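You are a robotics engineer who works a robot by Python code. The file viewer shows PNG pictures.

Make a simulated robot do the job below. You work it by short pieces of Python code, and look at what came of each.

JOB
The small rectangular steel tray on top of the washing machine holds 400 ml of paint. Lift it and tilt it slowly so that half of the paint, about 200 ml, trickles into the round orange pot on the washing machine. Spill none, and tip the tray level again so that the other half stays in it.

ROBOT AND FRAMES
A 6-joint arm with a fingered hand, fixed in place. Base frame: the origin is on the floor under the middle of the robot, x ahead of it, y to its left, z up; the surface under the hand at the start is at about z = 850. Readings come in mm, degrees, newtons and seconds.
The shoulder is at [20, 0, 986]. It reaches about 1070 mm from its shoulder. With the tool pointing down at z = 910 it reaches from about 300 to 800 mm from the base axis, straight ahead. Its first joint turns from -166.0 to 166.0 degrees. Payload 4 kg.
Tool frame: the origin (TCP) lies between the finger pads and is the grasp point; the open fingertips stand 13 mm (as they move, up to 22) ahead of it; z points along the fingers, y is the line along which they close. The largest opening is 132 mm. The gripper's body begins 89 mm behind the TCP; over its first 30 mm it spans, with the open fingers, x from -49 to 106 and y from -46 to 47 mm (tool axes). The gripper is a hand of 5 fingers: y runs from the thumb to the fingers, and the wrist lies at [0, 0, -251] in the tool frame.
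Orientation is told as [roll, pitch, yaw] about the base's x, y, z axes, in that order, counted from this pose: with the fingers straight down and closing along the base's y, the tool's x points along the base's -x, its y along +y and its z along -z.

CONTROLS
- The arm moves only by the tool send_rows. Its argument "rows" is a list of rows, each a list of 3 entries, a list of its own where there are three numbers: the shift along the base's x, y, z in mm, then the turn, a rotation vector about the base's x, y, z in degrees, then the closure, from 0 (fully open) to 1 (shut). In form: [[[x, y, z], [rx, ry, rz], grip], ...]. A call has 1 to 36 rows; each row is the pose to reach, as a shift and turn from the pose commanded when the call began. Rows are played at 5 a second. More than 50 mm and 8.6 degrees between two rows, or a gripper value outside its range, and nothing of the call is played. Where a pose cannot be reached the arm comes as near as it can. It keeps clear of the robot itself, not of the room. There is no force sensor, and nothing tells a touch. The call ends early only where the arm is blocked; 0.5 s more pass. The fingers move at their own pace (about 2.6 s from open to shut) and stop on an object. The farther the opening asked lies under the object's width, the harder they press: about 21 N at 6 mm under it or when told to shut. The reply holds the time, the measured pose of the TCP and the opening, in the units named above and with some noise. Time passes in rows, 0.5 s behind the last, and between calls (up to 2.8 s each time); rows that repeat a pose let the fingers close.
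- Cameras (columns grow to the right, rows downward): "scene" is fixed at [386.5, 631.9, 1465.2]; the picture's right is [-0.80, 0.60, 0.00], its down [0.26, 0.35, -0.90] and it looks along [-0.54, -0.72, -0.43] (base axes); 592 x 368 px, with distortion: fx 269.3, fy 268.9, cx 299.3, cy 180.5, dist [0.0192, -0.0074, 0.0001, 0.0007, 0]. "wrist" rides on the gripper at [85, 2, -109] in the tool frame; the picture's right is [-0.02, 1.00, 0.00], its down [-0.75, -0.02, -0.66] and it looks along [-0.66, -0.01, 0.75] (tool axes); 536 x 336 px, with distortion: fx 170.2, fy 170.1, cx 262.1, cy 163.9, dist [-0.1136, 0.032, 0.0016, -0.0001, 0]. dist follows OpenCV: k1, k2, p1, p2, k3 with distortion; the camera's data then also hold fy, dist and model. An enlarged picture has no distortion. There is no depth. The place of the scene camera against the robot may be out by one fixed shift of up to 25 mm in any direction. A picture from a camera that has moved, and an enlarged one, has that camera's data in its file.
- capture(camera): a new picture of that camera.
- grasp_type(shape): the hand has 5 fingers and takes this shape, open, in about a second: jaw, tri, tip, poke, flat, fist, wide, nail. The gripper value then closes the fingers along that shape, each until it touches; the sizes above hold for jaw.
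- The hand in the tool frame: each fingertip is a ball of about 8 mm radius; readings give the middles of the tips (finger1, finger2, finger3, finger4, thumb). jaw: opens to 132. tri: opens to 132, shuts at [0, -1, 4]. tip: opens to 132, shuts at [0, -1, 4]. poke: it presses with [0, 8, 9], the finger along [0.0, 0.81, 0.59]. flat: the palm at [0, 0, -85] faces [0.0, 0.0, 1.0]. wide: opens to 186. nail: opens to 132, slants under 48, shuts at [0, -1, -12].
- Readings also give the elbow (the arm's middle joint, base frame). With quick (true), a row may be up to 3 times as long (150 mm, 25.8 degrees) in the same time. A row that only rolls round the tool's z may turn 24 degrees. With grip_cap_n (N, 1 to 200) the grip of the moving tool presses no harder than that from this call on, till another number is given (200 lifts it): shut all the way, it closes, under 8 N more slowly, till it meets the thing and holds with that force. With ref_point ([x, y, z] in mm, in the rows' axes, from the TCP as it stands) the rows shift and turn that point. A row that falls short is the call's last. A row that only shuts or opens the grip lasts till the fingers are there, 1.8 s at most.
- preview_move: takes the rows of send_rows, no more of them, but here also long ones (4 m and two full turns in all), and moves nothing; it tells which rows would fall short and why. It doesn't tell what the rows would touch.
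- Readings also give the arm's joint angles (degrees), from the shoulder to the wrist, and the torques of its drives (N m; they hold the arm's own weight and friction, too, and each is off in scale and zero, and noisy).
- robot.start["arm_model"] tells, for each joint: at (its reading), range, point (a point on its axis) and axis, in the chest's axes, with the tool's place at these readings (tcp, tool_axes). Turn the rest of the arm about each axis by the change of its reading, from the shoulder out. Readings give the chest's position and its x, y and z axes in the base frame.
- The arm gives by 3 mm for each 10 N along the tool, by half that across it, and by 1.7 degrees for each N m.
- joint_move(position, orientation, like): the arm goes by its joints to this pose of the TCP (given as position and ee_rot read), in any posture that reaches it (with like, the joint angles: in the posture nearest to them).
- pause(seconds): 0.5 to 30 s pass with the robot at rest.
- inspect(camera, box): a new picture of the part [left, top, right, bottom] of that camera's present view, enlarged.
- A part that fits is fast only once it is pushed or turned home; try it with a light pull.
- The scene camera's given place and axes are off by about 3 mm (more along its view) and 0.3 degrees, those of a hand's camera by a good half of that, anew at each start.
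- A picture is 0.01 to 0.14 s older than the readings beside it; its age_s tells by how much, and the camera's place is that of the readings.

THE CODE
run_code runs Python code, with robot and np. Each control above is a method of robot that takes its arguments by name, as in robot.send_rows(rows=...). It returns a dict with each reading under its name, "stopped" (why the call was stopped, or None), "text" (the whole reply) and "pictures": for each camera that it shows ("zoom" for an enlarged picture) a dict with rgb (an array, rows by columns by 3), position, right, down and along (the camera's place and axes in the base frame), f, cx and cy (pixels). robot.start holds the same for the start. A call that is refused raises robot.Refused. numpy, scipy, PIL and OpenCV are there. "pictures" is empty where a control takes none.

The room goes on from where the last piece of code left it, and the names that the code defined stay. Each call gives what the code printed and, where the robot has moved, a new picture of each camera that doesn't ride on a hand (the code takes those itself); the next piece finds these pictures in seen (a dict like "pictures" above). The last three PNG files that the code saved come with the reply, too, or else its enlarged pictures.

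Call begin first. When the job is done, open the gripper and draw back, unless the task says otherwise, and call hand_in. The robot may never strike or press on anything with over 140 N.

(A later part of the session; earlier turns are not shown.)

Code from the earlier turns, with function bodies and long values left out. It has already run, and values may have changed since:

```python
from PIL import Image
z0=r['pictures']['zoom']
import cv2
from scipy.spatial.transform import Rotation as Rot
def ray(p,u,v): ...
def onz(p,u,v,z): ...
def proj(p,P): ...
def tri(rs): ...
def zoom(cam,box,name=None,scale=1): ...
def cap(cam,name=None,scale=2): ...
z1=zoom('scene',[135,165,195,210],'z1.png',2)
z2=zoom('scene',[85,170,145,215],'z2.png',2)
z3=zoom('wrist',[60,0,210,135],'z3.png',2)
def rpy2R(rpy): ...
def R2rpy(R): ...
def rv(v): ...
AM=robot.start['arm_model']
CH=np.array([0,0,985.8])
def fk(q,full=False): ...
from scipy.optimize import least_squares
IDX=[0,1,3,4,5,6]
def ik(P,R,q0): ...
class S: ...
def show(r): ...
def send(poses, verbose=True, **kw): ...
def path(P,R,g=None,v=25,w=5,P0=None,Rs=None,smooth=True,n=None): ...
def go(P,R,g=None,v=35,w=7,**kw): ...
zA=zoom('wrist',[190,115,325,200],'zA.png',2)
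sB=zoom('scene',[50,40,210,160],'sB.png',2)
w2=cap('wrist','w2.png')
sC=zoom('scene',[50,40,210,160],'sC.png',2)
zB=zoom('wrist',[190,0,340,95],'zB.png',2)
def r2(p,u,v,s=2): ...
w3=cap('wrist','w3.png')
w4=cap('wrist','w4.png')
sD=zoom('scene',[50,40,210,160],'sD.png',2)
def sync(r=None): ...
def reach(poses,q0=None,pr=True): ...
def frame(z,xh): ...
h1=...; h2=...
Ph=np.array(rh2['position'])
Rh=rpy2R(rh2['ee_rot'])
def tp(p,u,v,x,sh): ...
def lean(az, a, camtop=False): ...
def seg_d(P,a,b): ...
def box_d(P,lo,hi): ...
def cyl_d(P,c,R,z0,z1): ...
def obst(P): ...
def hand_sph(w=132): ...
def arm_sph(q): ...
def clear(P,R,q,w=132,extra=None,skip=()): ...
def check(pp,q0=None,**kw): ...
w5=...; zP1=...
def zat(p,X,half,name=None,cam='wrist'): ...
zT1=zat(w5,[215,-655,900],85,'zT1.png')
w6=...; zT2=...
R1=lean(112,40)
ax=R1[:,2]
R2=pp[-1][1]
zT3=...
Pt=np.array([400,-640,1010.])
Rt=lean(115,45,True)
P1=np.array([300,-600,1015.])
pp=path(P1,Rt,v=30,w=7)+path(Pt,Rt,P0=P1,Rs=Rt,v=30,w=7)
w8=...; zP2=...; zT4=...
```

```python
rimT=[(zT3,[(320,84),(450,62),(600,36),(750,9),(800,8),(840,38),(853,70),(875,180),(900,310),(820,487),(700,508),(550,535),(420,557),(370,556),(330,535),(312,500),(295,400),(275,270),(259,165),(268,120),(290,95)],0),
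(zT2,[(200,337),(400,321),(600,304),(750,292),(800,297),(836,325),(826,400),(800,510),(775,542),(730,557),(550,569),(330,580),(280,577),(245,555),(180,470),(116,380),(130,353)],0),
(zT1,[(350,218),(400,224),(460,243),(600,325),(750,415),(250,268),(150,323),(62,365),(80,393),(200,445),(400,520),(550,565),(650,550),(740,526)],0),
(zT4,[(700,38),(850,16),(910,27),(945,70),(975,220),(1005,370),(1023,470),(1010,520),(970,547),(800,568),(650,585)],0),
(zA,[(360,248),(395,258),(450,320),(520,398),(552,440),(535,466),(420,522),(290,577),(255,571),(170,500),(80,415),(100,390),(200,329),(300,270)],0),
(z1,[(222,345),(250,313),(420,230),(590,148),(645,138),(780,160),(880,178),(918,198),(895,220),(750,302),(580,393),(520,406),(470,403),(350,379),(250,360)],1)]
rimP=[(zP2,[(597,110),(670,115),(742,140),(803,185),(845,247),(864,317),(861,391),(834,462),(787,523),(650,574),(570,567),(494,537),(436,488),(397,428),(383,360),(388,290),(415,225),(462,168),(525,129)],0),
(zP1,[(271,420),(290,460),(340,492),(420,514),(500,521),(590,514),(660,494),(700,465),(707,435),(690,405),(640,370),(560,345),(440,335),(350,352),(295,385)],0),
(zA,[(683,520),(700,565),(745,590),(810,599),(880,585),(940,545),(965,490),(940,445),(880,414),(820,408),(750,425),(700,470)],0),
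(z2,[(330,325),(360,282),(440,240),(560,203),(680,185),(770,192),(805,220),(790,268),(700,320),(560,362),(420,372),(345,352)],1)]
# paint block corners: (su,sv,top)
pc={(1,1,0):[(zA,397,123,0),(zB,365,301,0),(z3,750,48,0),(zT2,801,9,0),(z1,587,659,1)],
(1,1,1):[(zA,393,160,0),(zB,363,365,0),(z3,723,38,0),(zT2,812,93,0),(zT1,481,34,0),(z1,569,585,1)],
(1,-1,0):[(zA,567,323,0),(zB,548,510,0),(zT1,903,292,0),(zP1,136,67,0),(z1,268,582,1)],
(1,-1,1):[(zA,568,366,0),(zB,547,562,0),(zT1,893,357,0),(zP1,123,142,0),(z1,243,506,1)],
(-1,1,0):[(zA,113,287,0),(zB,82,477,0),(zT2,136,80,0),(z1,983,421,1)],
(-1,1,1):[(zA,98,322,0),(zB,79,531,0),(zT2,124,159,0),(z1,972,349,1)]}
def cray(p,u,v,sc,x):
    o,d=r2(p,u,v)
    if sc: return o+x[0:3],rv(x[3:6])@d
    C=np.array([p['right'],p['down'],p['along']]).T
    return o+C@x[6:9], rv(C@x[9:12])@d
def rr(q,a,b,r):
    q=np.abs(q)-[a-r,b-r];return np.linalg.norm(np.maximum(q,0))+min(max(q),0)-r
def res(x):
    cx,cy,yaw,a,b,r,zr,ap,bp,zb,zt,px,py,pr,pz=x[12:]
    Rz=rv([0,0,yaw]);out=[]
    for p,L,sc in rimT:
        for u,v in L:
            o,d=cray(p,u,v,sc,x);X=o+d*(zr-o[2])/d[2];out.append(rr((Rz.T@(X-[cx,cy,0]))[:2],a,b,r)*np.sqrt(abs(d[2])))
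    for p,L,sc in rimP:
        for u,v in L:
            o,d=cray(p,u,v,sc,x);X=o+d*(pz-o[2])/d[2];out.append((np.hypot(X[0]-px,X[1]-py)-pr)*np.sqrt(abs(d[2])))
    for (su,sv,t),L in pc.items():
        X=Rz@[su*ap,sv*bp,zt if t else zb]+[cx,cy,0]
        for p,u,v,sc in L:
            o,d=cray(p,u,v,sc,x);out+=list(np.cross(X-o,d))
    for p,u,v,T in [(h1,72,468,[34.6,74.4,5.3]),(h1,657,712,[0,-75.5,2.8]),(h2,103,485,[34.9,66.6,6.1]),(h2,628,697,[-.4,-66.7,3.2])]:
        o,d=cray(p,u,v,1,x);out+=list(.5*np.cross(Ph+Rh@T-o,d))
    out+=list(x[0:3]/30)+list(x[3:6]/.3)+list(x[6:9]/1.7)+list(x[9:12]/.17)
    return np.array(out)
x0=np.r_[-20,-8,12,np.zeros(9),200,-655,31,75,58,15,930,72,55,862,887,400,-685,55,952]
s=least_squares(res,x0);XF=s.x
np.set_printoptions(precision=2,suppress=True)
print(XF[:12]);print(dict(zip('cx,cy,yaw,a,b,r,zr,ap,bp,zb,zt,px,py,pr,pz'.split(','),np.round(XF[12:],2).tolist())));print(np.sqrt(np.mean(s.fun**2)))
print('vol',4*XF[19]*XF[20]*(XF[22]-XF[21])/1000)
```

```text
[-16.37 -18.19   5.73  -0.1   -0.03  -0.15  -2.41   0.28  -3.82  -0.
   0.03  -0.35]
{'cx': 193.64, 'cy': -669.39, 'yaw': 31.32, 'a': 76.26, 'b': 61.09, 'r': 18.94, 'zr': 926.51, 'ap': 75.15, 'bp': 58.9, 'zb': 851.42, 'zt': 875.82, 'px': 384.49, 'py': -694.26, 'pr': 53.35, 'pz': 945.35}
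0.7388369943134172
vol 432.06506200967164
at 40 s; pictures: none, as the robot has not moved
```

```python
pics=[zT3,zT2,zT1,zT4,zA,zP2,zP1,zB,z3]
pid={id(p):i for i,p in enumerate(pics)}
def cray(p,u,v,sc,x):
    o,d=r2(p,u,v)
    if sc: return o+x[0:3],rv(x[3:6])@d
    C=np.array([p['right'],p['down'],p['along']]).T
    e=x[27+6*pid[id(p)]:33+6*pid[id(p)]] if id(p) in pid else np.zeros(6)
    return o+C@x[6:9]+e[:3], rv(e[3:])@rv(C@x[9:12])@d
def res(x):
    cx,cy,yaw,a,b,r,zr,ap,bp,zb,zt,px,py,pr,pz=x[12:27]
    Rz=rv([0,0,yaw]);out=[]
    for p,L,sc in rimT:
        for u,v in L:
            o,d=cray(p,u,v,sc,x);X=o+d*(zr-o[2])/d[2];out.append(rr((Rz.T@(X-[cx,cy,0]))[:2],a,b,r)*np.sqrt(abs(d[2])))
    for p,L,sc in rimP:
        for u,v in L:
            o,d=cray(p,u,v,sc,x);X=o+d*(pz-o[2])/d[2];out.append((np.hypot(X[0]-px,X[1]-py)-pr)*np.sqrt(abs(d[2])))
    for (su,sv,t),L in pc.items():
        X=Rz@[su*ap,sv*bp,zt if t else zb]+[cx,cy,0]
        for p,u,v,sc in L:
            o,d=cray(p,u,v,sc,x);out+=list(np.cross(X-o,d))
    for p,u,v,T in [(h1,72,468,[34.6,74.4,5.3]),(h1,657,712,[0,-75.5,2.8]),(h2,103,485,[34.9,66.6,6.1]),(h2,628,697,[-.4,-66.7,3.2])]:
        o,d=cray(p,u,v,1,x);out+=list(.3*np.cross(Ph+Rh@T-o,d))
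    out=list(np.array(out)/.5)
    out+=list(x[0:3]/30)+list(x[3:6]/.3)+list(x[6:9]/1.7)+list(x[9:12]/.17)
    out+=list((x[27:].reshape(-1,6)/[.6,.6,.6,.15,.15,.15]).ravel())
    return np.array(out)
s=least_squares(res,np.r_[XF[:27],np.zeros(6*len(pics))]);XF=s.x
print(XF[:12]);print(dict(zip('cx,cy,yaw,a,b,r,zr,ap,bp,zb,zt,px,py,pr,pz'.split(','),np.round(XF[12:27],2).tolist())));print(np.sqrt(np.mean(s.fun**2)))
print(XF[27:].reshape(-1,6))
print('sd',np.sqrt(np.diag(np.linalg.inv(s.jac.T@s.jac)))[:27])
print('vol',4*XF[19]*XF[20]*(XF[22]-XF[21])/1000)
def cproj(p,X,sc=0,x=None):
    x=XF if x is None else x
    q=dict(p)
    C=np.array([p['right'],p['down'],p['along']]).T
    if sc: o=np.array(p['position'])+x[:3];C=rv(x[3:6])@C
    else:
        e=x[27+6*pid[id(p)]:33+6*pid[id(p)]] if id(p) in pid else np.zeros(6)
        o=np.array(p['position'])+C@x[6:9]+e[:3];C=rv(e[3:])@rv(C@x[9:12])@C
    q['position']=o;q['right'],q['down'],q['along']=C.T
    return proj(q,X)
def rrpts(a,b,r,z,n=8):
    L=[]
    for k,(su,sv) in enumerate([(1,1),(-1,1),(-1,-1),(1,-1)]):
        for t in np.linspace(0,np.pi/2,n)+k*np.pi/2: L.append([su*(a-r)+r*np.cos(t),sv*(b-r)+r*np.sin(t),z])
    return np.array(L+[L[0]])
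def overlay(p,curves,name,sc=0,s=2):
    im=cv2.resize(p['rgb'],None,fx=s,fy=s,interpolation=cv2.INTER_CUBIC)
    for c,col in curves:
        uv=(cproj(p,c,sc)+.5)*s-.5
        cv2.polylines(im,[np.round(uv*16).astype(np.int32)],False,col,1,cv2.LINE_AA,4)
    Image.fromarray(im).save(name)
cx,cy,yaw,a,b,r_,zr,ap,bp,zb,zt,px,py,pr,pz=XF[12:27]
W=lambda L: L@rv([0,0,yaw]).T+[cx,cy,0]
cur=[(W(rrpts(a,b,r_,zr)),(255,0,0)),(W(rrpts(ap,bp,0.01,zt)),(0,0,255)),(W(rrpts(ap,bp,0.01,zb)),(0,200,0))]
overlay(zT3,cur,'o1.png');overlay(zT2,cur,'o2.png');overlay(z1,cur,'o3.png',1)
```

```text
[-16.73 -19.2    5.26  -0.06  -0.26  -0.21  -2.76  -1.11  -1.51   0.01
   0.03  -0.05]
{'cx': 194.43, 'cy': -669.75, 'yaw': 31.17, 'a': 75.81, 'b': 61.03, 'r': 18.98, 'zr': 924.42, 'ap': 74.68, 'bp': 59.15, 'zb': 849.43, 'zt': 873.88, 'px': 385.4, 'py': -696.07, 'pr': 53.31, 'pz': 943.68}
0.9324611894568442
[[-0.15  0.45 -0.09  0.12  0.06  0.08]
 [ 0.15  0.29 -0.35  0.1  -0.02  0.11]
 [-0.62 -0.24  1.   -0.11 -0.09 -0.09]
 [ 0.14 -0.26 -0.14 -0.04 -0.05  0.08]
 [ 0.46  0.17 -0.34 -0.18 -0.02  0.12]
 [ 0.32 -0.43 -0.3  -0.13 -0.13  0.03]
 [-0.2  -0.05  0.77 -0.06 -0.14 -0.08]
 [ 0.03  0.14 -0.57  0.09  0.04  0.05]
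 [-0.26 -0.09  0.04 -0.05  0.14 -0.04]]
sd [2.93 3.02 2.26 0.08 0.08 0.13 0.54 0.66 0.95 0.08 0.1  0.09 0.49 0.76
 0.13 0.24 0.2  0.48 0.92 0.21 0.19 1.01 0.98 0.46 0.9  0.19 0.94]
vol 431.96366499327695
at 40 s; pictures: o1.png, o2.png, o3.png
```

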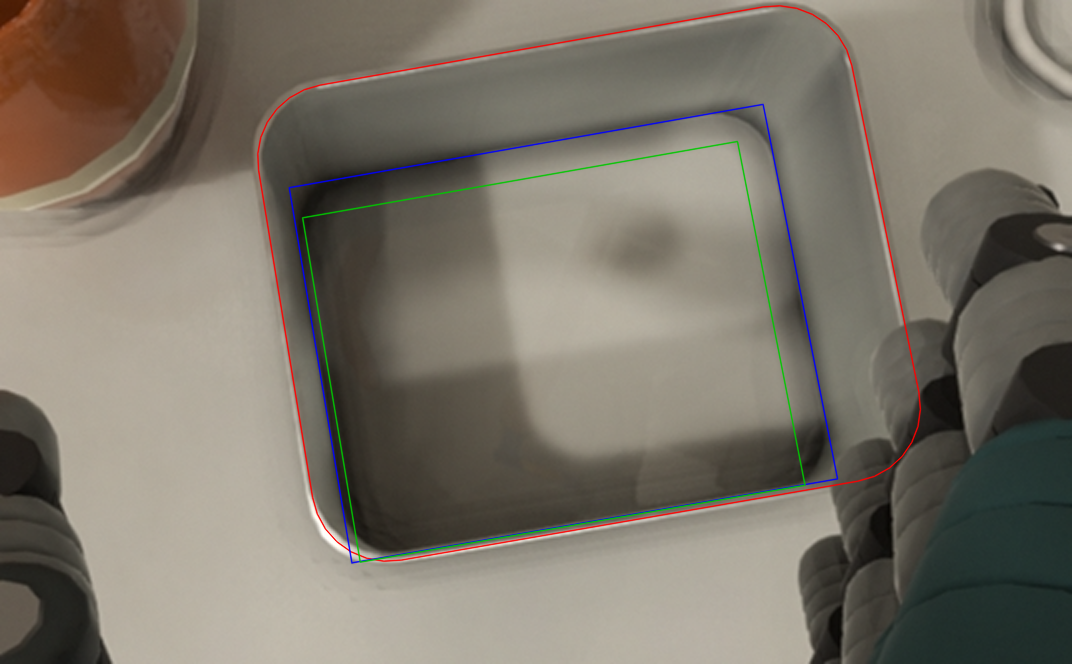

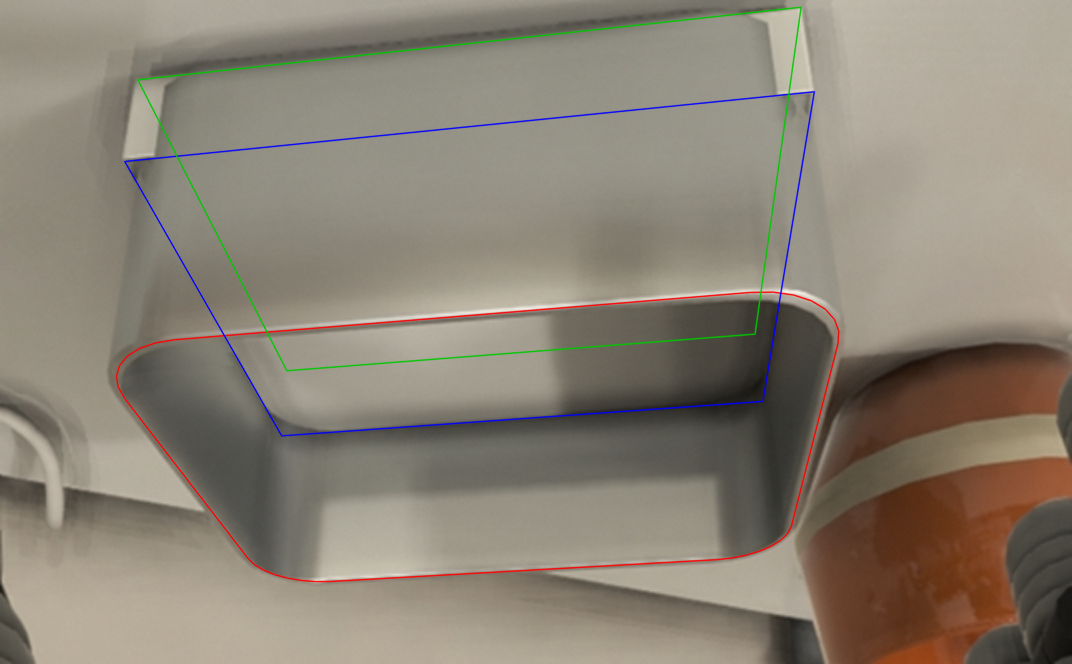

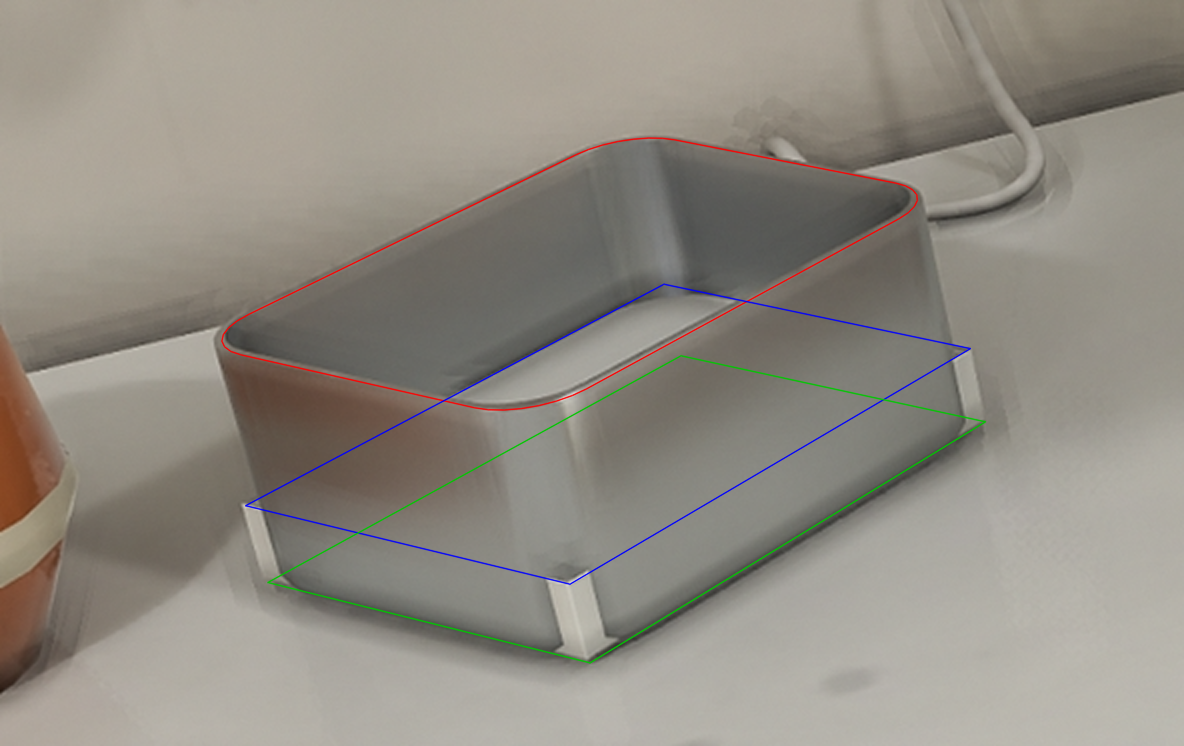

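```python
ZS=849.;POT=np.array([385.4,-696.]);POTZ=944.;POTR=62
TC=np.array([194.4,-669.8,924.9]);TR=rv([0,0,31.2])   # tray frame: origin at rim centre
AI,BI,HI=74.7,59.2,73.5
gu,gv=np.meshgrid((np.arange(300)+.5)/300*2*AI-AI,(np.arange(240)+.5)/240*2*BI-BI)
def held(Rt,HI=HI):
    n=Rt[2]  # world up in tray axes
    lip=-abs(n[0])*AI-abs(n[1])*BI
    h=(lip-n[0]*gu-n[1]*gv)/n[2]+HI
    return np.clip(h,0,HI).mean()*4*AI*BI/1000
def tiltR(psi,phi,th):
    # pour direction psi (world azimuth), at phi from the tray's +u; tilt th
    d=np.radians(psi);ax=np.array([-np.sin(d),np.cos(d),0])
    return rv(ax*th)@rv([0,0,psi-phi])
from scipy.optimize import brentq
def thV(phi,V): return brentq(lambda t:held(tiltR(0,phi,t))-V,5,80)
for phi in (10,15,20,25,30,35,45): print(phi,[round(thV(phi,V),1) for V in (400,300,220,200,180)])
def graspT(al,h=14,d=-4):
    R=lean(0,al,True);return np.array([d,0,-h],float),R
def toolpose(Tc,Tr,G): return Tc+Tr@G[0],Tr@G[1]
trayS=np.array([[*p[:2],z,3] for z in (-3,-38,-73) for p in rrpts(74,59,8,0,3)[:-1]]+[[u,v,z,3] for z in(-3,-73) for u,v in [(0,59),(0,-59),(74,0),(-74,0),(37,59),(-37,59),(37,-59),(-37,-59),(74,30),(74,-30),(-74,30),(-74,-30)]]+[[u,v,-73,3] for u in(-37,0,37) for v in (-30,0,30)],float)
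def extra(G): return np.c_[(trayS[:,:3]-G[0])@G[1],trayS[:,3]]
for al in (10,15,20):
    G=graspT(al);P,R=toolpose(TC,TR,G)
    for q0 in ([68,30,0,80,30,60,150],[68,30,0,80,60,60,100]):
        q,e=ik(P,R,q0);print(al,P,q,round(e,2),{k:int(v) for k,v in sorted(clear(P,R,q,w=150).items(),key=lambda a:a[1])[:5]})
```

```text
10 [33.8, 40.2, 47.1, 49.1, 51.3]
15 [32.2, 38.0, 44.3, 46.1, 48.1]
20 [31.0, 36.4, 42.1, 43.8, 45.7]
25 [30.1, 35.1, 40.5, 42.1, 43.8]
30 [29.5, 34.2, 39.2, 40.7, 42.4]
35 [29.2, 33.6, 38.4, 39.8, 41.4]
45 [29.2, 33.4, 37.8, 39.1, 40.6]
10 [ 190.98 -671.87  910.9 ] [ 69.81  44.67   0.    72.04  19.84  59.85 151.49] 0.0 {'valve': -7, 'pipeR': 5, 'boiler': 29, 'pipeL': 33, 'top': 41}
10 [ 190.98 -671.87  910.9 ] [ 69.81  44.67   0.    72.04  19.84  59.85 151.49] 0.0 {'valve': -7, 'pipeR': 5, 'boiler': 29, 'pipeL': 33, 'top': 41}
15 [ 190.98 -671.87  910.9 ] [ 67.11  44.9    0.    72.78  27.99  56.93 147.39] 0.0 {'valve': 11, 'pipeR': 20, 'pipeL': 29, 'boiler': 35, 'top': 39}
15 [ 190.98 -671.87  910.9 ] [ 67.11  44.9    0.    72.78  27.99  56.93 147.39] 0.0 {'valve': 11, 'pipeR': 20, 'pipeL': 29, 'boiler': 35, 'top': 39}
20 [ 190.98 -671.87  910.9 ] [ 64.57  45.44   0.    73.29  35.23  53.84 144.17] 0.0 {'pipeL': 30, 'pipeR': 32, 'valve': 32, 'top': 36, 'boiler': 43}
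20 [ 190.98 -671.87  910.9 ] [ 64.57  45.44   0.    73.29  35.23  53.84 144.17] 0.0 {'pipeL': 30, 'pipeR': 32, 'valve': 32, 'top': 36, 'boiler': 43}
at 40 s; pictures: none, as the robot has not moved
```

```python
G=graspT(19)
def pourT(psi,phi,th,back=8,gap=9,G=G,side=0):
    Tr=tiltR(psi,phi,th);sg=np.sign(phi)
    lip=np.array([AI,sg*BI,0]);d=np.array([np.cos(np.radians(psi)),np.sin(np.radians(psi))])
    low=(np.array([[75,sg*60,-76]])@Tr.T)[0,2]
    Tc=np.zeros(3);Tc[:2]=POT-d*back+side*np.array([-d[1],d[0]])-(Tr@lip)[:2];Tc[2]=POTZ+gap-low
    return Tc,Tr
q0=[56.8,28.8,0,96.7,5.5,10.2,95]
for phi in (20,-20,30,-30):
  for psi in (75,90,105,120,135,150,165):
    best={};mm=1e9
    for th in (22,31,38,46):
        P,R=toolpose(*pourT(psi,phi,th),G);q,e=ik(P,R,q0)
        rg=np.array(AM['range']);mm=min(mm,np.minimum(q-rg[:,0],rg[:,1]-q)[IDX].min() if e<.1 else -1)
        for k,v in clear(P,R,q,w=124,extra=extra(G),skip=('pot',)).items(): best[k]=min(best.get(k,1e9),v)
    print(phi,psi,int(mm),np.round(q),{k:int(v) for k,v in sorted(best.items(),key=lambda a:a[1])[:4]})
```

```text
20 75 -1 [ 46.  61.   0.  36.  64.  23. 113.] {'pipeL': -13, 'wall': -7, 'tap': 0, 'boiler': 30}
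20 90 -1 [ 48.  49.   0.  62.  44.  11. 122.] {'tap': -15, 'wall': 1, 'pipeL': 10, 'boiler': 21}
20 105 36 [ 52.  42.   0.  74.  27.   2. 119.] {'tap': -16, 'boiler': 4, 'wall': 21, 'pipeL': 27}
20 120 48 [ 57.  39.   0.  81.  10.  -3. 111.] {'boiler': -22, 'tap': -6, 'panel': 4, 'wall': 34}
20 135 53 [ 62.  37.   0.  84.  -9.  -5. 101.] {'boiler': -33, 'tap': -16, 'panel': -5, 'knobs': 24}
20 150 55 [ 68.  39.   0.  82. -28.  -1.  91.] {'boiler': -33, 'panel': -5, 'tap': 14, 'knobs': 24}
20 165 39 [ 73.  42.   0.  76. -45.   7.  84.] {'boiler': -30, 'panel': -2, 'pipeL': 15, 'knobs': 27}
-20 75 44 [53. 41.  0. 78. 40.  4. 94.] {'pipeL': -32, 'boiler': -31, 'panel': -3, 'wall': 21}
-20 90 55 [58. 38.  0. 83. 22. -2. 87.] {'pipeL': -35, 'boiler': -33, 'panel': -5, 'wall': 1}
-20 105 52 [64. 38.  0. 83.  3. -5. 76.] {'pipeL': -33, 'boiler': -32, 'tap': -16, 'wall': -7}
-20 120 45 [ 70.  40.   0.  79. -15.  -2.  66.] {'pipeL': -36, 'boiler': -27, 'tap': -8, 'wall': -1}
-20 135 28 [ 74.  44.   0.  71. -32.   5.  59.] {'pipeL': -46, 'tap': -16, 'boiler': -14, 'valve': -2}
-20 150 -1 [ 77.  51.   0.  57. -49.  15.  59.] {'pipeL': -50, 'valve': -49, 'pipeR': -22, 'tap': -13}
-20 165 -1 [ 79.  68.   0.  20. -72.  26.  76.] {'valve': -58, 'pipeR': -47, 'pipeL': -36, 'tap': -1}
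30 75 -1 [ 46.  64.   0.  28.  69.  26. 116.] {'pipeL': -12, 'wall': -5, 'tap': 2, 'boiler': 28}
30 90 -1 [ 48.  49.   0.  60.  47.  15. 129.] {'pipeL': -9, 'wall': -5, 'tap': -4, 'boiler': 20}
30 105 24 [ 52.  43.   0.  72.  30.   6. 127.] {'tap': -9, 'wall': 7, 'boiler': 9, 'pipeL': 12}
30 120 43 [ 57.  39.   0.  79.  12.  -0. 120.] {'boiler': -22, 'tap': -4, 'panel': 5, 'pipeL': 25}
30 135 50 [ 62.  38.   0.  81.  -6.  -2. 111.] {'boiler': -33, 'tap': -15, 'panel': -5, 'knobs': 25}
30 150 52 [ 68.  39.   0.  80. -24.   1. 101.] {'boiler': -34, 'tap': -8, 'panel': -6, 'knobs': 23}
30 165 42 [ 73.  43.   0.  74. -41.   8.  95.] {'boiler': -32, 'panel': -4, 'pipeL': 12, 'knobs': 25}
-30 75 47 [53. 41.  0. 76. 36.  6. 84.] {'boiler': -33, 'pipeL': -31, 'panel': -5, 'wall': 7}
-30 90 51 [59. 38.  0. 81. 19. -0. 76.] {'boiler': -34, 'pipeL': -26, 'tap': -9, 'panel': -6}
-30 105 48 [64. 38.  0. 81.  0. -2. 66.] {'boiler': -32, 'pipeL': -26, 'tap': -13, 'wall': -5}
-30 120 40 [ 70.  40.   0.  77. -18.   1.  57.] {'pipeL': -33, 'boiler': -26, 'tap': -5, 'panel': 1}
-30 135 -1 [ 74.  45.   0.  69. -35.   8.  51.] {'pipeL': -43, 'boiler': -13, 'tap': -8, 'valve': -5}
-30 150 -1 [ 77.  52.   0.  54. -52.  18.  52.] {'pipeL': -47, 'valve': -42, 'pipeR': -17, 'tap': -3}
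-30 165 -1 [ 79.  67.   0.  20. -74.  27.  68.] {'valve': -52, 'pipeL': -42, 'pipeR': -40, 'tap': 1}
at 40 s; pictures: none, as the robot has not moved
```

```python
def cr(p,u,v,sc=0): return cray(p,u,v,sc,XF)
obs={'valve':[(w2,455,412),(w3,361,214),(w4,375,175)],'bendR':[(w2,458,335),(w3,353,135),(w4,371,99),(w5,205,503)],'bendL':[(w2,553,333),(w3,451,128),(w4,461,90)],
'wallR':[(w2,482,348),(w3,405,142),(w4,434,116),(w5,314,489)],'lever':[(w3,287,221),(w4,307,180)],
'pipetopR':[(w3,376,292),(w4,388,254)],'pipetopL':[(w3,462,290),(w4,469,254)],'panelL':[(w3,472,388),(w4,447,349)],'panelR':[(w3,276,395),(w4,271,331)],'switch':[(w3,450,447),(w4,422,401)],
'tapwall':[(w2,632,290),(w3,571,68),(w4,599,36),(w5,530,417),(w6,622,430)],'levertop':[(w2,641,286),(w5,538,413),(w6,650,427)],'leverbot':[(w2,640,248),(w5,536,364),(w6,647,383),(w8,550,40)]}
scs={'valve':(sD,710,514),'bendR':(sD,737,635),'bendL':(sD,547,668),'wallR':(sD,686,582),'lever':(sD,843,503),'panelL':(sC,392,361),'switch':(sD,413,258),'panelR':(sB,786,330),'tapwall':(z0,101,193),'levertop':(z0,104,215),'leverbot':(z0,139,316)}
for k,o in obs.items():
    rs=[cr(*a) for a in o]
    if k in scs: rs.append(cr(*scs[k],1))
    X,e=tri(rs);print(k,X,np.array(e))
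ax=np.array([251,-708.])
for p,u,v,sc in [(sD,80,0,1),(sD,168,250,1),(sD,228,345,1),(sD,800,0,1),(sB,843,285,1),(sB,838,305,1),(w3,549,330,0),(w3,549,460,0),(w3,543,310,0),(w4,553,272,0),(w4,559,300,0),(w4,555,440,0)]:
    o,d=cr(p,u,v,sc);t=(ax-o[:2])@d[:2]/(d[:2]@d[:2]);X=o+d*t;print(u,v,X,np.linalg.norm(X[:2]-ax))
print('bottom front')
for R_ in (150,165,180):
  L=[]
  for p,u,v in [(sC,300,367),(sC,440,390),(sB,600,383),(sB,700,368),(sB,790,332)]:
    o,d=cr(p,u,v,1);A=d[:2]@d[:2];B=(o[:2]-ax)@d[:2];C=(o[:2]-ax)@(o[:2]-ax)-R_**2
    L.append(o[2]+d[2]*(-B-np.sqrt(max(B*B-A*C,0)))/A)
  print(R_,np.array(L))
for p,L in [(w3,[(543,310),(520,285),(480,274),(420,269),(292,345),(305,317),(500,351),(450,370),(400,379)]),(w4,[(551,272),(520,252),(470,240),(400,244),(300,300),(500,305),(440,320)])]:
  for z in (1295,1310,1325):
    print(z,np.array([np.linalg.norm((lambda o,d:o+d*(z-o[2])/d[2])(*cr(p,u,v))[:2]-ax) for u,v in L]).round())
```

```text
valve [ 191.61 -695.74 1192.08] [1.95 2.06 0.63 0.32]
bendR [ 189.36 -717.17 1099.35] [0.96 1.25 2.   1.87 1.47]
bendL [ 309.55 -716.33 1099.53] [0.84 1.76 2.21 0.87]
wallR [ 191.78 -907.45 1096.74] [1.86 0.37 2.15 2.29 0.67]
lever [ 110.89 -667.97 1191.8 ] [2.05 1.61 1.39]
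pipetopR [ 187.93 -702.14 1296.53] [1.22 1.22]
pipetopL [ 308.93 -699.53 1295.61] [0.53 0.53]
panelL [ 345.81 -519.27 1331.15] [5.48 5.9  0.9 ]
panelR [ 153.9  -516.8  1330.65] [1.14 0.47 1.05]
switch [ 322.85 -500.97 1381.52] [2.37 2.34 1.71]
tapwall [ 470.74 -901.73  996.4 ] [1.89 1.03 4.   2.99 3.11 1.78]
levertop [ 469.53 -838.43 1001.57] [3.61 3.4  1.26 0.53]
leverbot [ 468.78 -830.41  937.7 ] [2.54 1.43 0.27 1.34 1.89]
80 0 [ 428.7  -700.02 1503.65] 177.8742037814277
168 250 [ 429.82 -699.82 1377.68] 179.00994315920806
228 345 [ 418.37 -701.81 1324.43] 167.48879041206948
800 0 [  74.66 -667.35 1507.82] 180.96148113075174
843 285 [  82.35 -670.21 1336.52] 172.83479628805975
838 305 [  87.63 -672.13 1323.82] 167.26078922590975
549 330 [ 425.82 -696.75 1355.8 ] 175.17773876546696
549 460 [ 428.83 -695.25 1608.45] 178.28571542463337
543 310 [ 417.56 -700.57 1326.93] 166.7220731080427
553 272 [ 418.08 -723.14 1324.38] 167.7674195476999
559 300 [ 427.36 -720.42 1363.79] 176.7918341165916
555 440 [ 427.46 -720.39 1624.05] 176.89352138284977
bottom front
150 [1315.81 1305.58 1304.2  1305.88 1316.04]
165 [1319.66 1307.91 1306.33 1308.23 1319.62]
180 [1322.73 1310.2  1308.46 1310.53 1322.58]
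1295 [183. 136.  97. 105. 180. 146. 212. 220. 221.]
1310 [171. 144. 130. 162. 171. 153. 189. 196. 198.]
1325 [167. 164. 173. 218. 169. 171. 168. 172. 174.]
1295 [194. 124.  86.  90. 199. 234. 244.]
1310 [173. 131. 158. 169. 178. 200. 209.]
1325 [165. 166. 235. 250. 172. 167. 174.]
at 40 s; pictures: none, as the robot has not moved
```

```python
import time
def obst(P):
    return {'boiler':cyl_d(P,[249,-708],180,1293,2000),'panel':box_d(P,[150,-700,1327],[350,-513,1460]),'knobs':box_d(P,[165,-700,1355],[335,-485,1420]),
    'pipeR':np.minimum(seg_d(P,[189,-708,1099],[189,-705,1300]),seg_d(P,[189,-708,1099],[189,-905,1099]))-12,
    'pipeL':np.minimum(seg_d(P,[309,-708,1099],[309,-705,1300]),seg_d(P,[309,-708,1099],[309,-905,1099]))-12,
    'valve':np.minimum(seg_d(P,[189,-702,1170],[189,-702,1215])-19,seg_d(P,[191,-678,1192],[110,-670,1192])-11),
    'wall':P[:,1]+900,'tap':np.minimum(seg_d(P,[470,-900,997],[470,-850,997])-18,seg_d(P,[470,-838,997],[469,-830,940])-13),
    'cab':box_d(P,[-900,-905,1295],[-105,-600,2000]),'top':box_d(P,[-50,-870,0],[550,-320,ZS]),'pot':cyl_d(P,POT,POTR,ZS,POTZ)}
A_=np.array(AM['axis']);P_=np.array(AM['point'])
def rod(a,t):
    K=np.array([[0,-a[2],a[1]],[a[2],0,-a[0]],[-a[1],a[0],0]]);return np.eye(3)+np.sin(t)*K+(1-np.cos(t))*K@K
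An={i:A_[i]/np.linalg.norm(A_[i]) for i in IDX};TA=np.array(AM['tool_axes']).T;TP=np.array(AM['tcp'])
def fkj(q):
    R=np.eye(3);t=np.zeros(3);pts={};axs={}
    for i in IDX:
        pts[i]=R@P_[i]+t+CH;axs[i]=R@An[i]
        Ri=rod(An[i],np.radians(q[i]-AM['at'][i]));t=R@(P_[i]-Ri@P_[i])+t;R=R@Ri
    return R@TP+t+CH,R@TA,pts,axs
def ik(P,R,q0):
    q=np.array(q0,float)
    for it in range(60):
        p,r,pts,axs=fkj(q);e=np.r_[P-p,Rot.from_matrix(R@r.T).as_rotvec()*300]
        if np.linalg.norm(e)<.02: break
        J=np.array([np.r_[np.cross(axs[i],p-pts[i]),axs[i]*300] for i in IDX]).T
        dq=np.linalg.solve(J.T@J+25*np.eye(6),J.T@e);dq*=min(1,.3/np.abs(dq).max());q[IDX]+=np.degrees(dq)
    return q,np.linalg.norm(e)
def arm_sph(q):
    P,R,pts,axs=fkj(q);el,p5,p6=pts[3],pts[4],pts[5];a5,a6=axs[4],axs[5]
    L=[(*el,80)]+[(*(el+(p5-el)*s),44) for s in (.2,.35,.5,.65,.8)]+[(*(p5+a5*s),46) for s in (-25,0,25)]+[(*(p6+a6*s),41) for s in (-20,0,20)]+[(*((p5+p6)/2),42)]
    return np.array(L)
def pourT(psi,phi,th,back=8,gap=9,side=0):
    Tr=tiltR(psi,phi,th);su,sv=np.sign(np.cos(np.radians(phi))),np.sign(np.sin(np.radians(phi)))
    lip=np.array([su*AI,sv*BI,0]);d=np.array([np.cos(np.radians(psi)),np.sin(np.radians(psi))])
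    low=(Tr@[su*75,sv*60,-76])[2]
    Tc=np.zeros(3);Tc[:2]=POT-d*back+side*np.array([-d[1],d[0]])-(Tr@lip)[:2];Tc[2]=POTZ+gap-low
    return Tc,Tr
rg=np.array(AM['range']);out=[];t0=time.time()
G=graspT(20);EX=extra(G)
for phi in (12,20,35,55,70,110,125,145,160,-12,-20,-35,-55,-70,-110,-125,-145,-160):
  t1,t2=thV(phi,400),thV(phi,200)
  for psi in range(-180,180,15):
    best={};mm=1e9;q=np.array([55,35,0,85,0,10,psi-phi-20.]);q[6]=((110-(psi-phi-100))+180)%360-180
    for th in (t1-4,t2+1.5):
        P,R=toolpose(*pourT(psi,phi,th),G)
        if np.linalg.norm(P-251*R[:,2]-[20,0,986])>815: mm=-1;break
        q,e=ik(P,R,q)
        mm=min(mm,np.minimum(q-rg[:,0],rg[:,1]-q)[IDX[:5]].min() if e<.1 else -1)
        for k,v in clear(P,R,q,w=124,extra=EX,skip=('pot',)).items(): best[k]=min(best.get(k,1e9),v)
    if mm>0: out.append((min(best.values()),phi,psi,int(mm),np.round(q),{k:int(v) for k,v in sorted(best.items(),key=lambda a:a[1])[:4]}))
out.sort(key=lambda a:-a[0])
for o in out[:25]: print(*o[1:])
print(time.time()-t0)
```

```text
12 105 55 [ 51.  42.   0.  80.  27.  -7. 114.] {'tap': 6, 'wall': 28, 'boiler': 29, 'panel': 39}
12 90 39 [ 47.  48.   0.  68.  44.   3. 118.] {'tap': 4, 'wall': 10, 'pipeL': 23, 'boiler': 38}
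20 105 48 [ 51.  43.   0.  74.  28.   2. 119.] {'tap': 1, 'wall': 22, 'boiler': 24, 'pipeL': 29}
12 120 60 [ 56.  38.   0.  86.   8. -13. 104.] {'boiler': 1, 'tap': 9, 'panel': 15, 'wall': 40}
35 105 35 [ 52.  45.   0.  66.  31.  14. 129.] {'tap': 0, 'wall': 2, 'pipeL': 9, 'boiler': 16}
110 150 45 [ 56.  37.   0.  73.   1.  27. 180.] {'panel': -1, 'boiler': 0, 'knobs': 18, 'pipeL': 21}
20 120 57 [ 56.  39.   0.  81.  10.  -4. 111.] {'boiler': -3, 'tap': 9, 'panel': 13, 'wall': 33}
35 120 48 [ 56.  41.   0.  73.  15.   8. 123.] {'boiler': -7, 'tap': 3, 'panel': 15, 'pipeL': 23}
-70 60 40 [51. 49.  0. 58. 40. 22. 47.] {'pipeL': -11, 'boiler': -10, 'wall': -5, 'tap': -5}
55 120 41 [ 57.  42.   0.  69.  19.  15. 140.] {'boiler': -11, 'wall': 0, 'pipeL': 3, 'tap': 4}
20 -180 22 [ 77.  49.   0.  64. -61.  16.  84.] {'boiler': -12, 'valve': -5, 'pipeL': -2, 'pipeR': 18}
12 165 33 [ 75.  43.   0.  79. -50.   1.  74.] {'boiler': -13, 'panel': 20, 'pipeL': 23, 'valve': 35}
12 -180 17 [ 79.  50.   0.  67. -67.  12.  74.] {'valve': -16, 'boiler': -4, 'pipeL': 3, 'pipeR': 10}
110 165 56 [ 62.  35.   0.  77. -14.  26. 172.] {'boiler': -17, 'panel': -17, 'pipeL': 12, 'knobs': 13}
-20 45 8 [46. 56.  0. 49. 75. 23. 90.] {'pipeL': -18, 'pipeR': 15, 'boiler': 26, 'wall': 51}
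70 120 42 [ 58.  41.   0.  72.  21.  12. 156.] {'pipeL': -19, 'boiler': -16, 'wall': -5, 'tap': 8}
12 150 51 [ 70.  39.   0.  86. -33.  -8.  80.] {'boiler': -19, 'panel': 14, 'pipeL': 39, 'knobs': 42}
-12 45 4 [44. 57.  0. 50. 80. 19. 99.] {'pipeL': -19, 'pipeR': 8, 'boiler': 36, 'valve': 48}
12 135 58 [ 63.  37.   0.  89. -13. -14.  92.] {'boiler': -20, 'tap': 12, 'panel': 12, 'knobs': 40}
-35 45 16 [48. 55.  0. 46. 68. 28. 75.] {'pipeL': -20, 'boiler': 16, 'pipeR': 32, 'wall': 36}
20 165 39 [ 73.  42.   0.  76. -45.   6.  84.] {'boiler': -21, 'panel': 12, 'pipeL': 17, 'valve': 38}
-55 60 42 [52. 48.  0. 59. 41. 23. 62.] {'pipeL': -21, 'boiler': -15, 'wall': 0, 'panel': 14}
-12 60 22 [ 47.  47.   0.  71.  62.   9. 107.] {'pipeL': -21, 'pipeR': 23, 'boiler': 31, 'wall': 40}
35 -180 30 [ 75.  48.   0.  60. -54.  22.  99.] {'boiler': -21, 'pipeL': -7, 'valve': 7, 'panel': 12}
-35 60 35 [51. 46.  0. 64. 48. 19. 81.] {'pipeL': -22, 'boiler': -3, 'panel': 19, 'wall': 24}
4.6234612464904785
at 40 s; pictures: none, as the robot has not moved
```

```python
ts=np.array([[u,v,z,2] for u in np.linspace(-75,75,9) for v in np.linspace(-60,60,7) for z in (-2,-38,-74) if z==-74 or abs(u)==75 or abs(v)==60],float)
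def extra(G): return np.c_[(ts[:,:3]-G[0])@G[1],ts[:,3]]
out=[]
for al in (19,22):
 G=graspT(al);EX=extra(G)
 for phi in (14,18):
  t1,t2=thV(phi,400),thV(phi,200)
  for psi in (98,102,106,110,114):
   for gap in (10,16,22):
    best={};q=np.array([51,42,0,80,27,-7,114.])
    for th,back in ((t1-5,-120),(t1-5,-60),(t1-5,-25),(t1-3,2),(t1+2,2),(t2+1.5,2)):
        P,R=toolpose(*pourT(psi,phi,th,back=back,gap=gap,side=9),G);q,e=ik(P,R,q)
        for k,v in clear(P,R,q,w=124,extra=EX,skip=('pot',)).items(): best[k]=min(best.get(k,1e9),v)
    out.append((min(best.values()),al,phi,psi,gap,np.round(q),{k:int(v) for k,v in sorted(best.items(),key=lambda a:a[1])[:4]}))
out.sort(key=lambda a:-a[0])
for o in out[:20]: print(*o[1:])
```

```text
22 14 106 22 [ 51.  40.   0.  81.  26.  -7. 115.] {'pipeL': 17, 'tap': 20, 'panel': 22, 'boiler': 23}
22 14 110 16 [ 53.  39.   0.  84.  22. -10. 113.] {'tap': 17, 'panel': 17, 'pipeL': 19, 'boiler': 19}
22 14 102 22 [ 50.  41.   0.  79.  31.  -5. 117.] {'pipeL': 15, 'tap': 19, 'boiler': 25, 'wall': 30}
19 14 102 16 [ 51.  41.   0.  78.  29.  -2. 116.] {'tap': 14, 'pipeL': 17, 'boiler': 20, 'panel': 26}
22 14 102 16 [ 50.  42.   0.  79.  31.  -6. 118.] {'tap': 14, 'pipeL': 17, 'boiler': 30, 'wall': 30}
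19 14 106 16 [ 52.  40.   0.  80.  25.  -4. 114.] {'tap': 14, 'panel': 16, 'boiler': 18, 'pipeL': 19}
22 14 106 16 [ 51.  40.   0.  81.  26.  -8. 116.] {'tap': 14, 'pipeL': 19, 'panel': 25, 'boiler': 27}
19 14 102 22 [ 51.  41.   0.  77.  29.  -1. 116.] {'boiler': 14, 'pipeL': 16, 'tap': 19, 'panel': 23}
22 18 110 16 [ 53.  40.   0.  81.  22.  -5. 116.] {'pipeL': 14, 'tap': 14, 'panel': 15, 'boiler': 17}
19 14 98 22 [ 50.  42.   0.  75.  34.   1. 117.] {'pipeL': 14, 'tap': 15, 'boiler': 15, 'wall': 23}
22 14 98 22 [ 49.  43.   0.  76.  36.  -3. 119.] {'pipeL': 14, 'tap': 15, 'wall': 23, 'boiler': 27}
22 14 110 22 [ 53.  39.   0.  83.  21.  -9. 113.] {'panel': 13, 'pipeL': 15, 'boiler': 18, 'tap': 22}
19 14 106 22 [ 52.  40.   0.  80.  25.  -3. 114.] {'panel': 12, 'boiler': 13, 'pipeL': 17, 'tap': 20}
19 18 106 16 [ 52.  40.   0.  77.  25.   1. 117.] {'pipeL': 12, 'tap': 14, 'boiler': 14, 'panel': 15}
22 18 106 16 [ 52.  41.   0.  79.  27.  -4. 118.] {'pipeL': 12, 'tap': 14, 'boiler': 24, 'panel': 24}
19 14 110 10 [ 54.  39.   0.  82.  20.  -6. 112.] {'tap': 12, 'boiler': 12, 'panel': 12, 'pipeL': 20}
22 14 110 10 [ 53.  40.   0.  84.  22. -11. 114.] {'tap': 12, 'pipeL': 21, 'panel': 21, 'boiler': 21}
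22 14 114 10 [ 54.  39.   0.  86.  16. -13. 111.] {'tap': 11, 'boiler': 14, 'panel': 16, 'pipeL': 18}
22 18 110 22 [ 53.  39.   0.  80.  22.  -5. 116.] {'panel': 11, 'pipeL': 11, 'boiler': 15, 'tap': 19}
22 14 114 16 [ 54.  38.   0.  85.  16. -12. 111.] {'panel': 11, 'boiler': 11, 'pipeL': 15, 'tap': 16}
at 40 s; pictures: none, as the robot has not moved
```

```python
G=graspT(21,h=15,d=-3);EX=extra(G)
Pg,Rg=toolpose(TC,TR,G);print(Pg,R2rpy(Rg))
U=TR[:,0];V=TR[:,1];EZ=np.array([0,0,1.])
P1=np.array([340,-540,1020.]);R1=lean(105,42,True)
P2=np.array([215,-540,990.]);R2=lean(40,25,True)
P3=Pg+U*35+EZ*58+V*0
pp=path(P1,R1,v=30,w=7)+path(P2,R2,P0=P1,Rs=R1,v=30,w=7)
ok=check(pp);q_=reach(pp,pr=False)[1][-1]
pq=path(P3,Rg,P0=P2,Rs=R2,v=20,w=5)
check(pq,q_,w=155);q_=reach(pq,q_,pr=False)[1][-1]
check(path(Pg,Rg,P0=P3,Rs=Rg,v=10),q_,w=155)
if ok: 
    send(pp);w9=cap('wrist','w9.png')
```

```text
[ 191.83 -671.35  909.9 ] [ 0.  21.  31.2]
min margin 26.8 end [ 54.15  26.71   0.    97.27  38.39  47.26 145.22]
{'pot': 33, 'pipeL': 43, 'boiler': 48, 'knobs': 64, 'panel': 66}
min margin 26.9 end [ 60.18  43.31   0.    68.56  45.2   59.67 137.52]
{'boiler': 0, 'pipeR': 0, 'panel': 24, 'valve': 27, 'pipeL': 34}
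min margin 28.2 end [ 64.01  45.6    0.    73.5   36.48  53.11 143.81]
{'pipeR': 0, 'boiler': 0, 'valve': 28, 'pipeL': 30, 'panel': 34}
t 45.1 pos [215.3, -539.7, 990.6] rot [-0.4, 24.7, 39.8] w 131.7 stop None
  q [54.4, 26.5, 0.0, 97.4, 37.8, 47.3, 145.6] tq [1.16, -22.96, -1.0, -7.72, 1.1, 0.09, -0.05]
at 45 s; pictures: scene, w9.png
```

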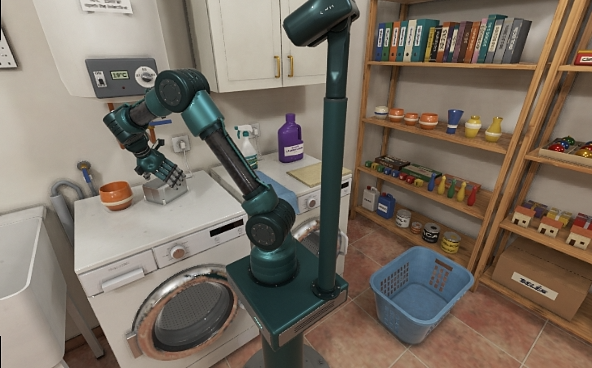

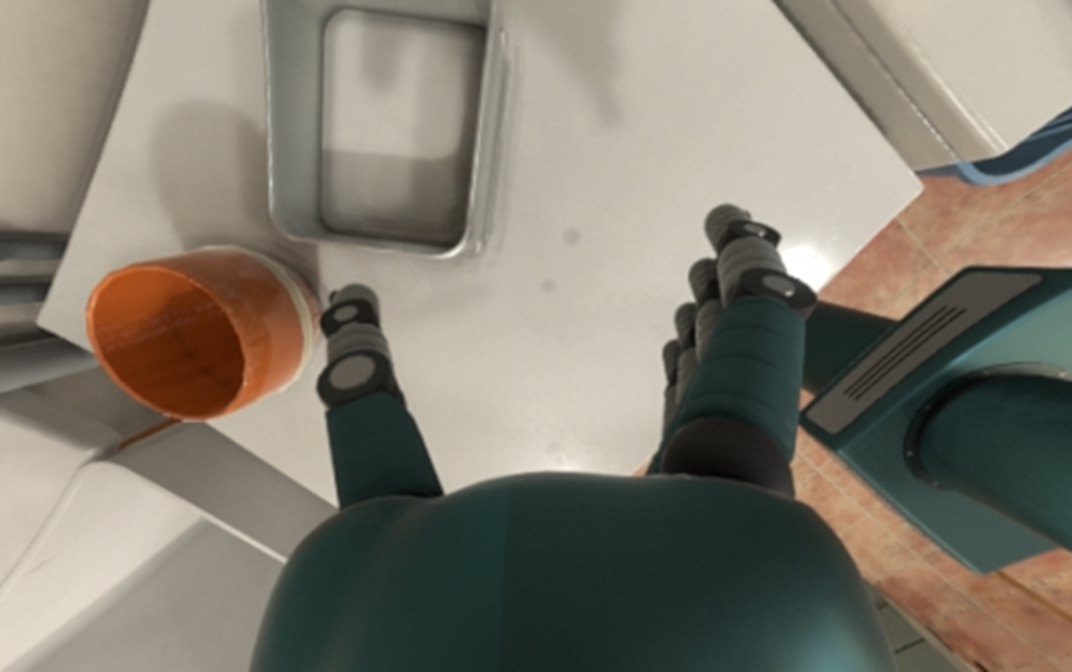

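```python
def tray_d(P,Tc=TC,Tr=TR):
    q=(P-Tc)@Tr;return box_d(q,[-77,-62,-76],[77,62,0])
def tcheck(pp,w):
    H=hand_sph(w);return min((tray_d(H[:,:3]@R.T+P)-H[:,3]).min() for P,R,g in pp)
Pa=Pg+U*15+V*75+EZ*38
Pb=Pg+U*15+V*0+EZ*36
gW=0.16
pp=path(Pa,Rg,g=gW,v=25,w=5);check(pp,w=156);print(tcheck(pp,156));q_=reach(pp,pr=False)[1][-1]
pq=path(Pb,Rg,g=gW,P0=Pa,Rs=Rg,v=15);check(pq,q_,w=156);print(tcheck(pq,156));q_=reach(pq,q_,pr=False)[1][-1]
pr_=path(Pg,Rg,g=gW,P0=Pb,Rs=Rg,v=10);check(pr_,q_,w=156);print([round(tcheck([p],156),1) for p in pr_])
```

```text
min margin 23.5 end [ 63.61  33.83   0.    90.14  33.16  49.24 148.51]
{'boiler': 15, 'panel': 40, 'knobs': 55, 'pipeR': 64, 'top': 72}
11.1992587205084
min margin 23.7 end [ 62.28  44.05   0.    70.65  41.12  57.04 140.06]
{'pipeR': 2, 'boiler': 11, 'pipeL': 33, 'panel': 40, 'valve': 44}
9.864986178012757
min margin 28.2 end [ 64.01  45.6    0.    73.51  36.48  53.11 143.81]
{'pipeR': 3, 'boiler': 18, 'pipeL': 30, 'top': 34, 'valve': 38}
[np.float64(15.6), np.float64(15.5), np.float64(15.5), np.float64(11.4), np.float64(5.7), np.float64(2.7), np.float64(2.0)]
at 45 s; pictures: none, as the robot has not moved
```

```python
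_hs=hand_sph
def hand_sph(w=132):
    if w<170: return _hs(w)
    L=[]
    for x in (35,12,-12,-35): L+=[(x,101,-12,9),(x,90,-31,10),(x,79,-45,10),(x,68,-58,11),(x,49,-74,11)]
    L+=[(0,-99.5,-13,9),(0,-91,-32,11),(0,-79,-45,11),(0,-68,-58,13),(0,-50,-74,13)]
    return np.vstack([L,_hs(w)[25:]])
Pa=Pg+V*105+EZ*26
Pb=Pg+V*12+EZ*24
Pc=Pg+V*6+EZ*8
pp=path(Pa,Rg,g=0,v=25,w=5);ok=check(pp,w=186);print(tcheck(pp,186));q_=reach(pp,pr=False)[1][-1]
pq=path(Pb,Rg,g=0,P0=Pa,Rs=Rg,v=15);ok&=check(pq,q_,w=186);print(tcheck(pq,186));q_=reach(pq,q_,pr=False)[1][-1]
pr_=path(Pg,Rg,g=0,P0=Pb,Rs=Rg,v=6);check(pr_,q_,w=186);print([round(tcheck([p],186),1) for p in pr_])
if ok:
    robot.grasp_type(shape='wide')
    r=send(pp); print('err',np.array(r['position'])-S.P, Rot.from_matrix(rpy2R(r['ee_rot'])@S.R.T).as_rotvec(degrees=True))
    w10=cap('wrist','w10.png')
    sF=zoom('scene',[95,90,245,220],'sF.png',2)
```

```text
min margin 21.7 end [ 65.76  31.34   0.    96.94  30.15  44.9  150.25]
{'boiler': 29, 'panel': 50, 'knobs': 60, 'top': 76, 'pot': 81}
14.136545544463619
min margin 21.9 end [ 64.    42.9    0.    74.91  37.55  54.15 142.5 ]
{'boiler': 19, 'pipeR': 22, 'valve': 34, 'pipeL': 41, 'panel': 49}
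12.82752855008869
min margin 28.2 end [ 64.01  45.6    0.    73.5   36.49  53.11 143.81]
{'pipeR': 22, 'boiler': 26, 'pipeL': 30, 'valve': 34, 'top': 50}
[np.float64(23.9), np.float64(23.5), np.float64(23.3), np.float64(23.8), np.float64(20.1), np.float64(16.0), np.float64(13.3), np.float64(12.3)]
t 47.8 pos [137.0, -581.9, 938.1] rot [-0.1, 20.5, 31.1] w 185.7 stop None
  q [66.1, 31.1, 0.0, 96.8, 29.5, 45.3, 150.4] tq [0.78, -25.86, -0.55, -6.34, 1.0, 0.05, -0.13]
err [-0.44 -0.36  2.2 ] [ 0.18 -0.48 -0.06]
at 48 s; pictures: scene, w10.png, sF.png
```

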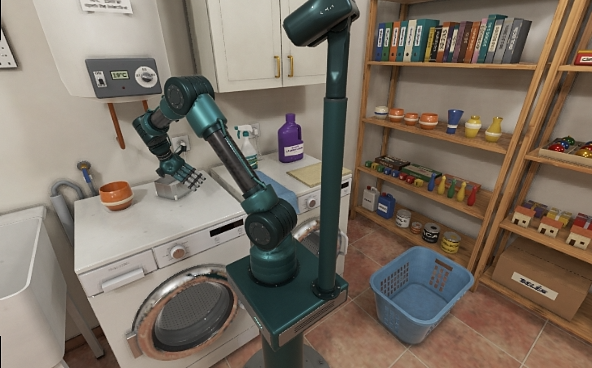

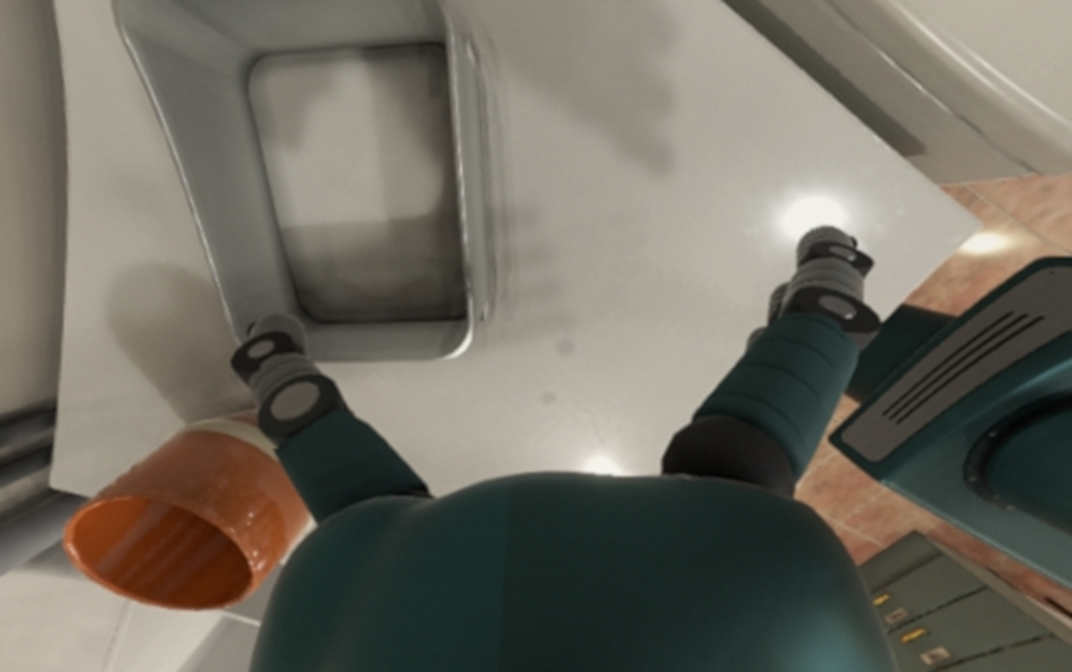

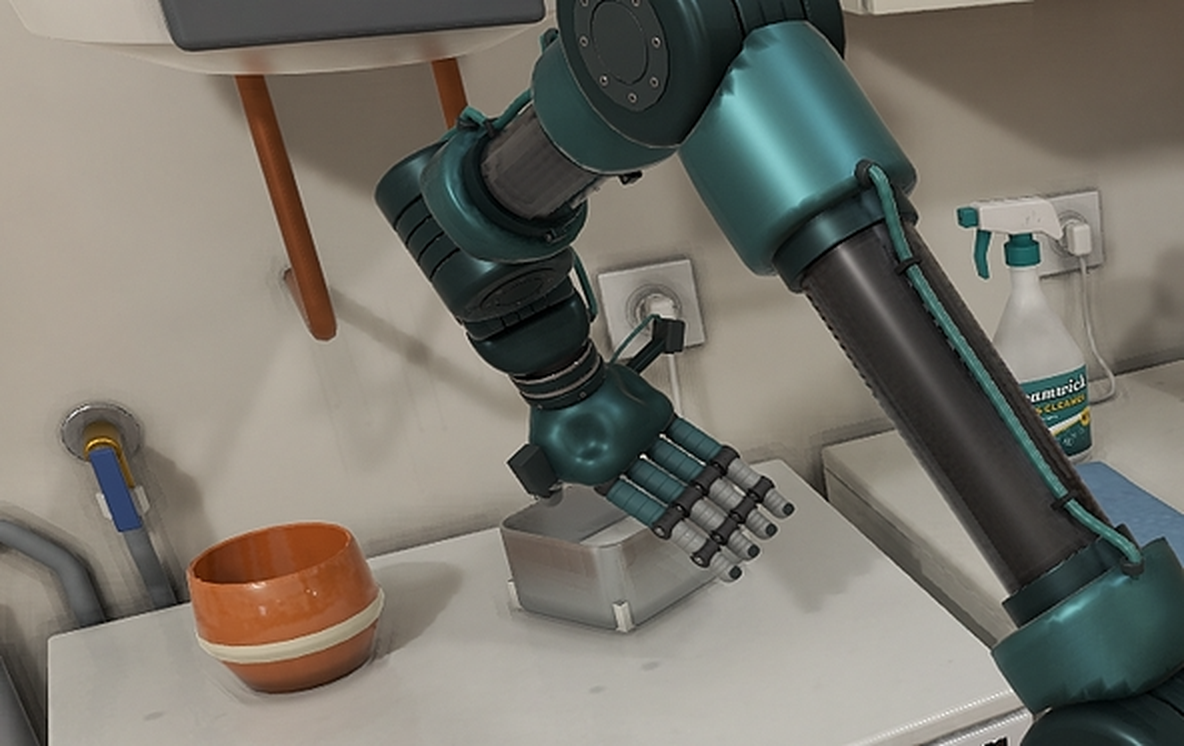

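```python
def meas(n=3):
    Ps=[];Rs=[];T=[]
    for i in range(n):
        r=robot.pause(seconds=0.5);Ps.append(r['position']);Rs.append(rpy2R(r['ee_rot']));T.append(r['joint torques'])
    S.last=r;S.tq=np.mean(T,0)
    return np.mean(Ps,0),Rot.from_matrix(np.array(Rs)).mean().as_matrix()
def err():
    P,R=meas();print('err',P-S.P,Rot.from_matrix(R@S.R.T).as_rotvec(degrees=True),'tq',S.tq);return P,R
_hs2=hand_sph
def hand_sph(w=132): return np.vstack([_hs2(w),[[-62,0,-110,22]]])
P,R=err();S.P,S.R=P,R
r=send(path(Pb,Rg,v=15)+path(Pg,Rg,P0=Pb,Rs=Rg,v=6))
P,R=err();tq0=S.tq.copy()
w11=cap('wrist')
cur=[(rrpts(75.8,61,19,0)@TR.T+TC-[0,0,.5],(255,0,0))]
def dense(c,n=6): return np.vstack([np.linspace(c[i],c[i+1],n,endpoint=False) for i in range(len(c)-1)]+[c[-1:]])
overlay(w11,[(dense(c),k) for c,k in cur],'w11.png')
sF=zoom('scene',[125,130,215,215],'sF.png',2)
```

```text
err [-0.34 -0.26  2.3 ] [ 0.1  -0.52 -0.03] tq [  0.23 -25.21  -1.55  -7.66   0.92   0.13  -0.12]
t 53.2 pos [192.9, -670.6, 908.1] rot [-0.3, 20.9, 31.0] w 185.7 stop None
  q [64.0, 45.3, 0.0, 74.3, 35.7, 52.6, 144.7] tq [1.04, -30.68, -1.22, -7.83, 0.73, 0.04, -0.03]
err [ 0.97  0.79 -1.63] [-0.19 -0.23 -0.09] tq [  0.69 -31.04  -1.5   -8.42   0.87   0.17  -0.07]
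at 55 s; pictures: scene, w11.png, sF.png
```

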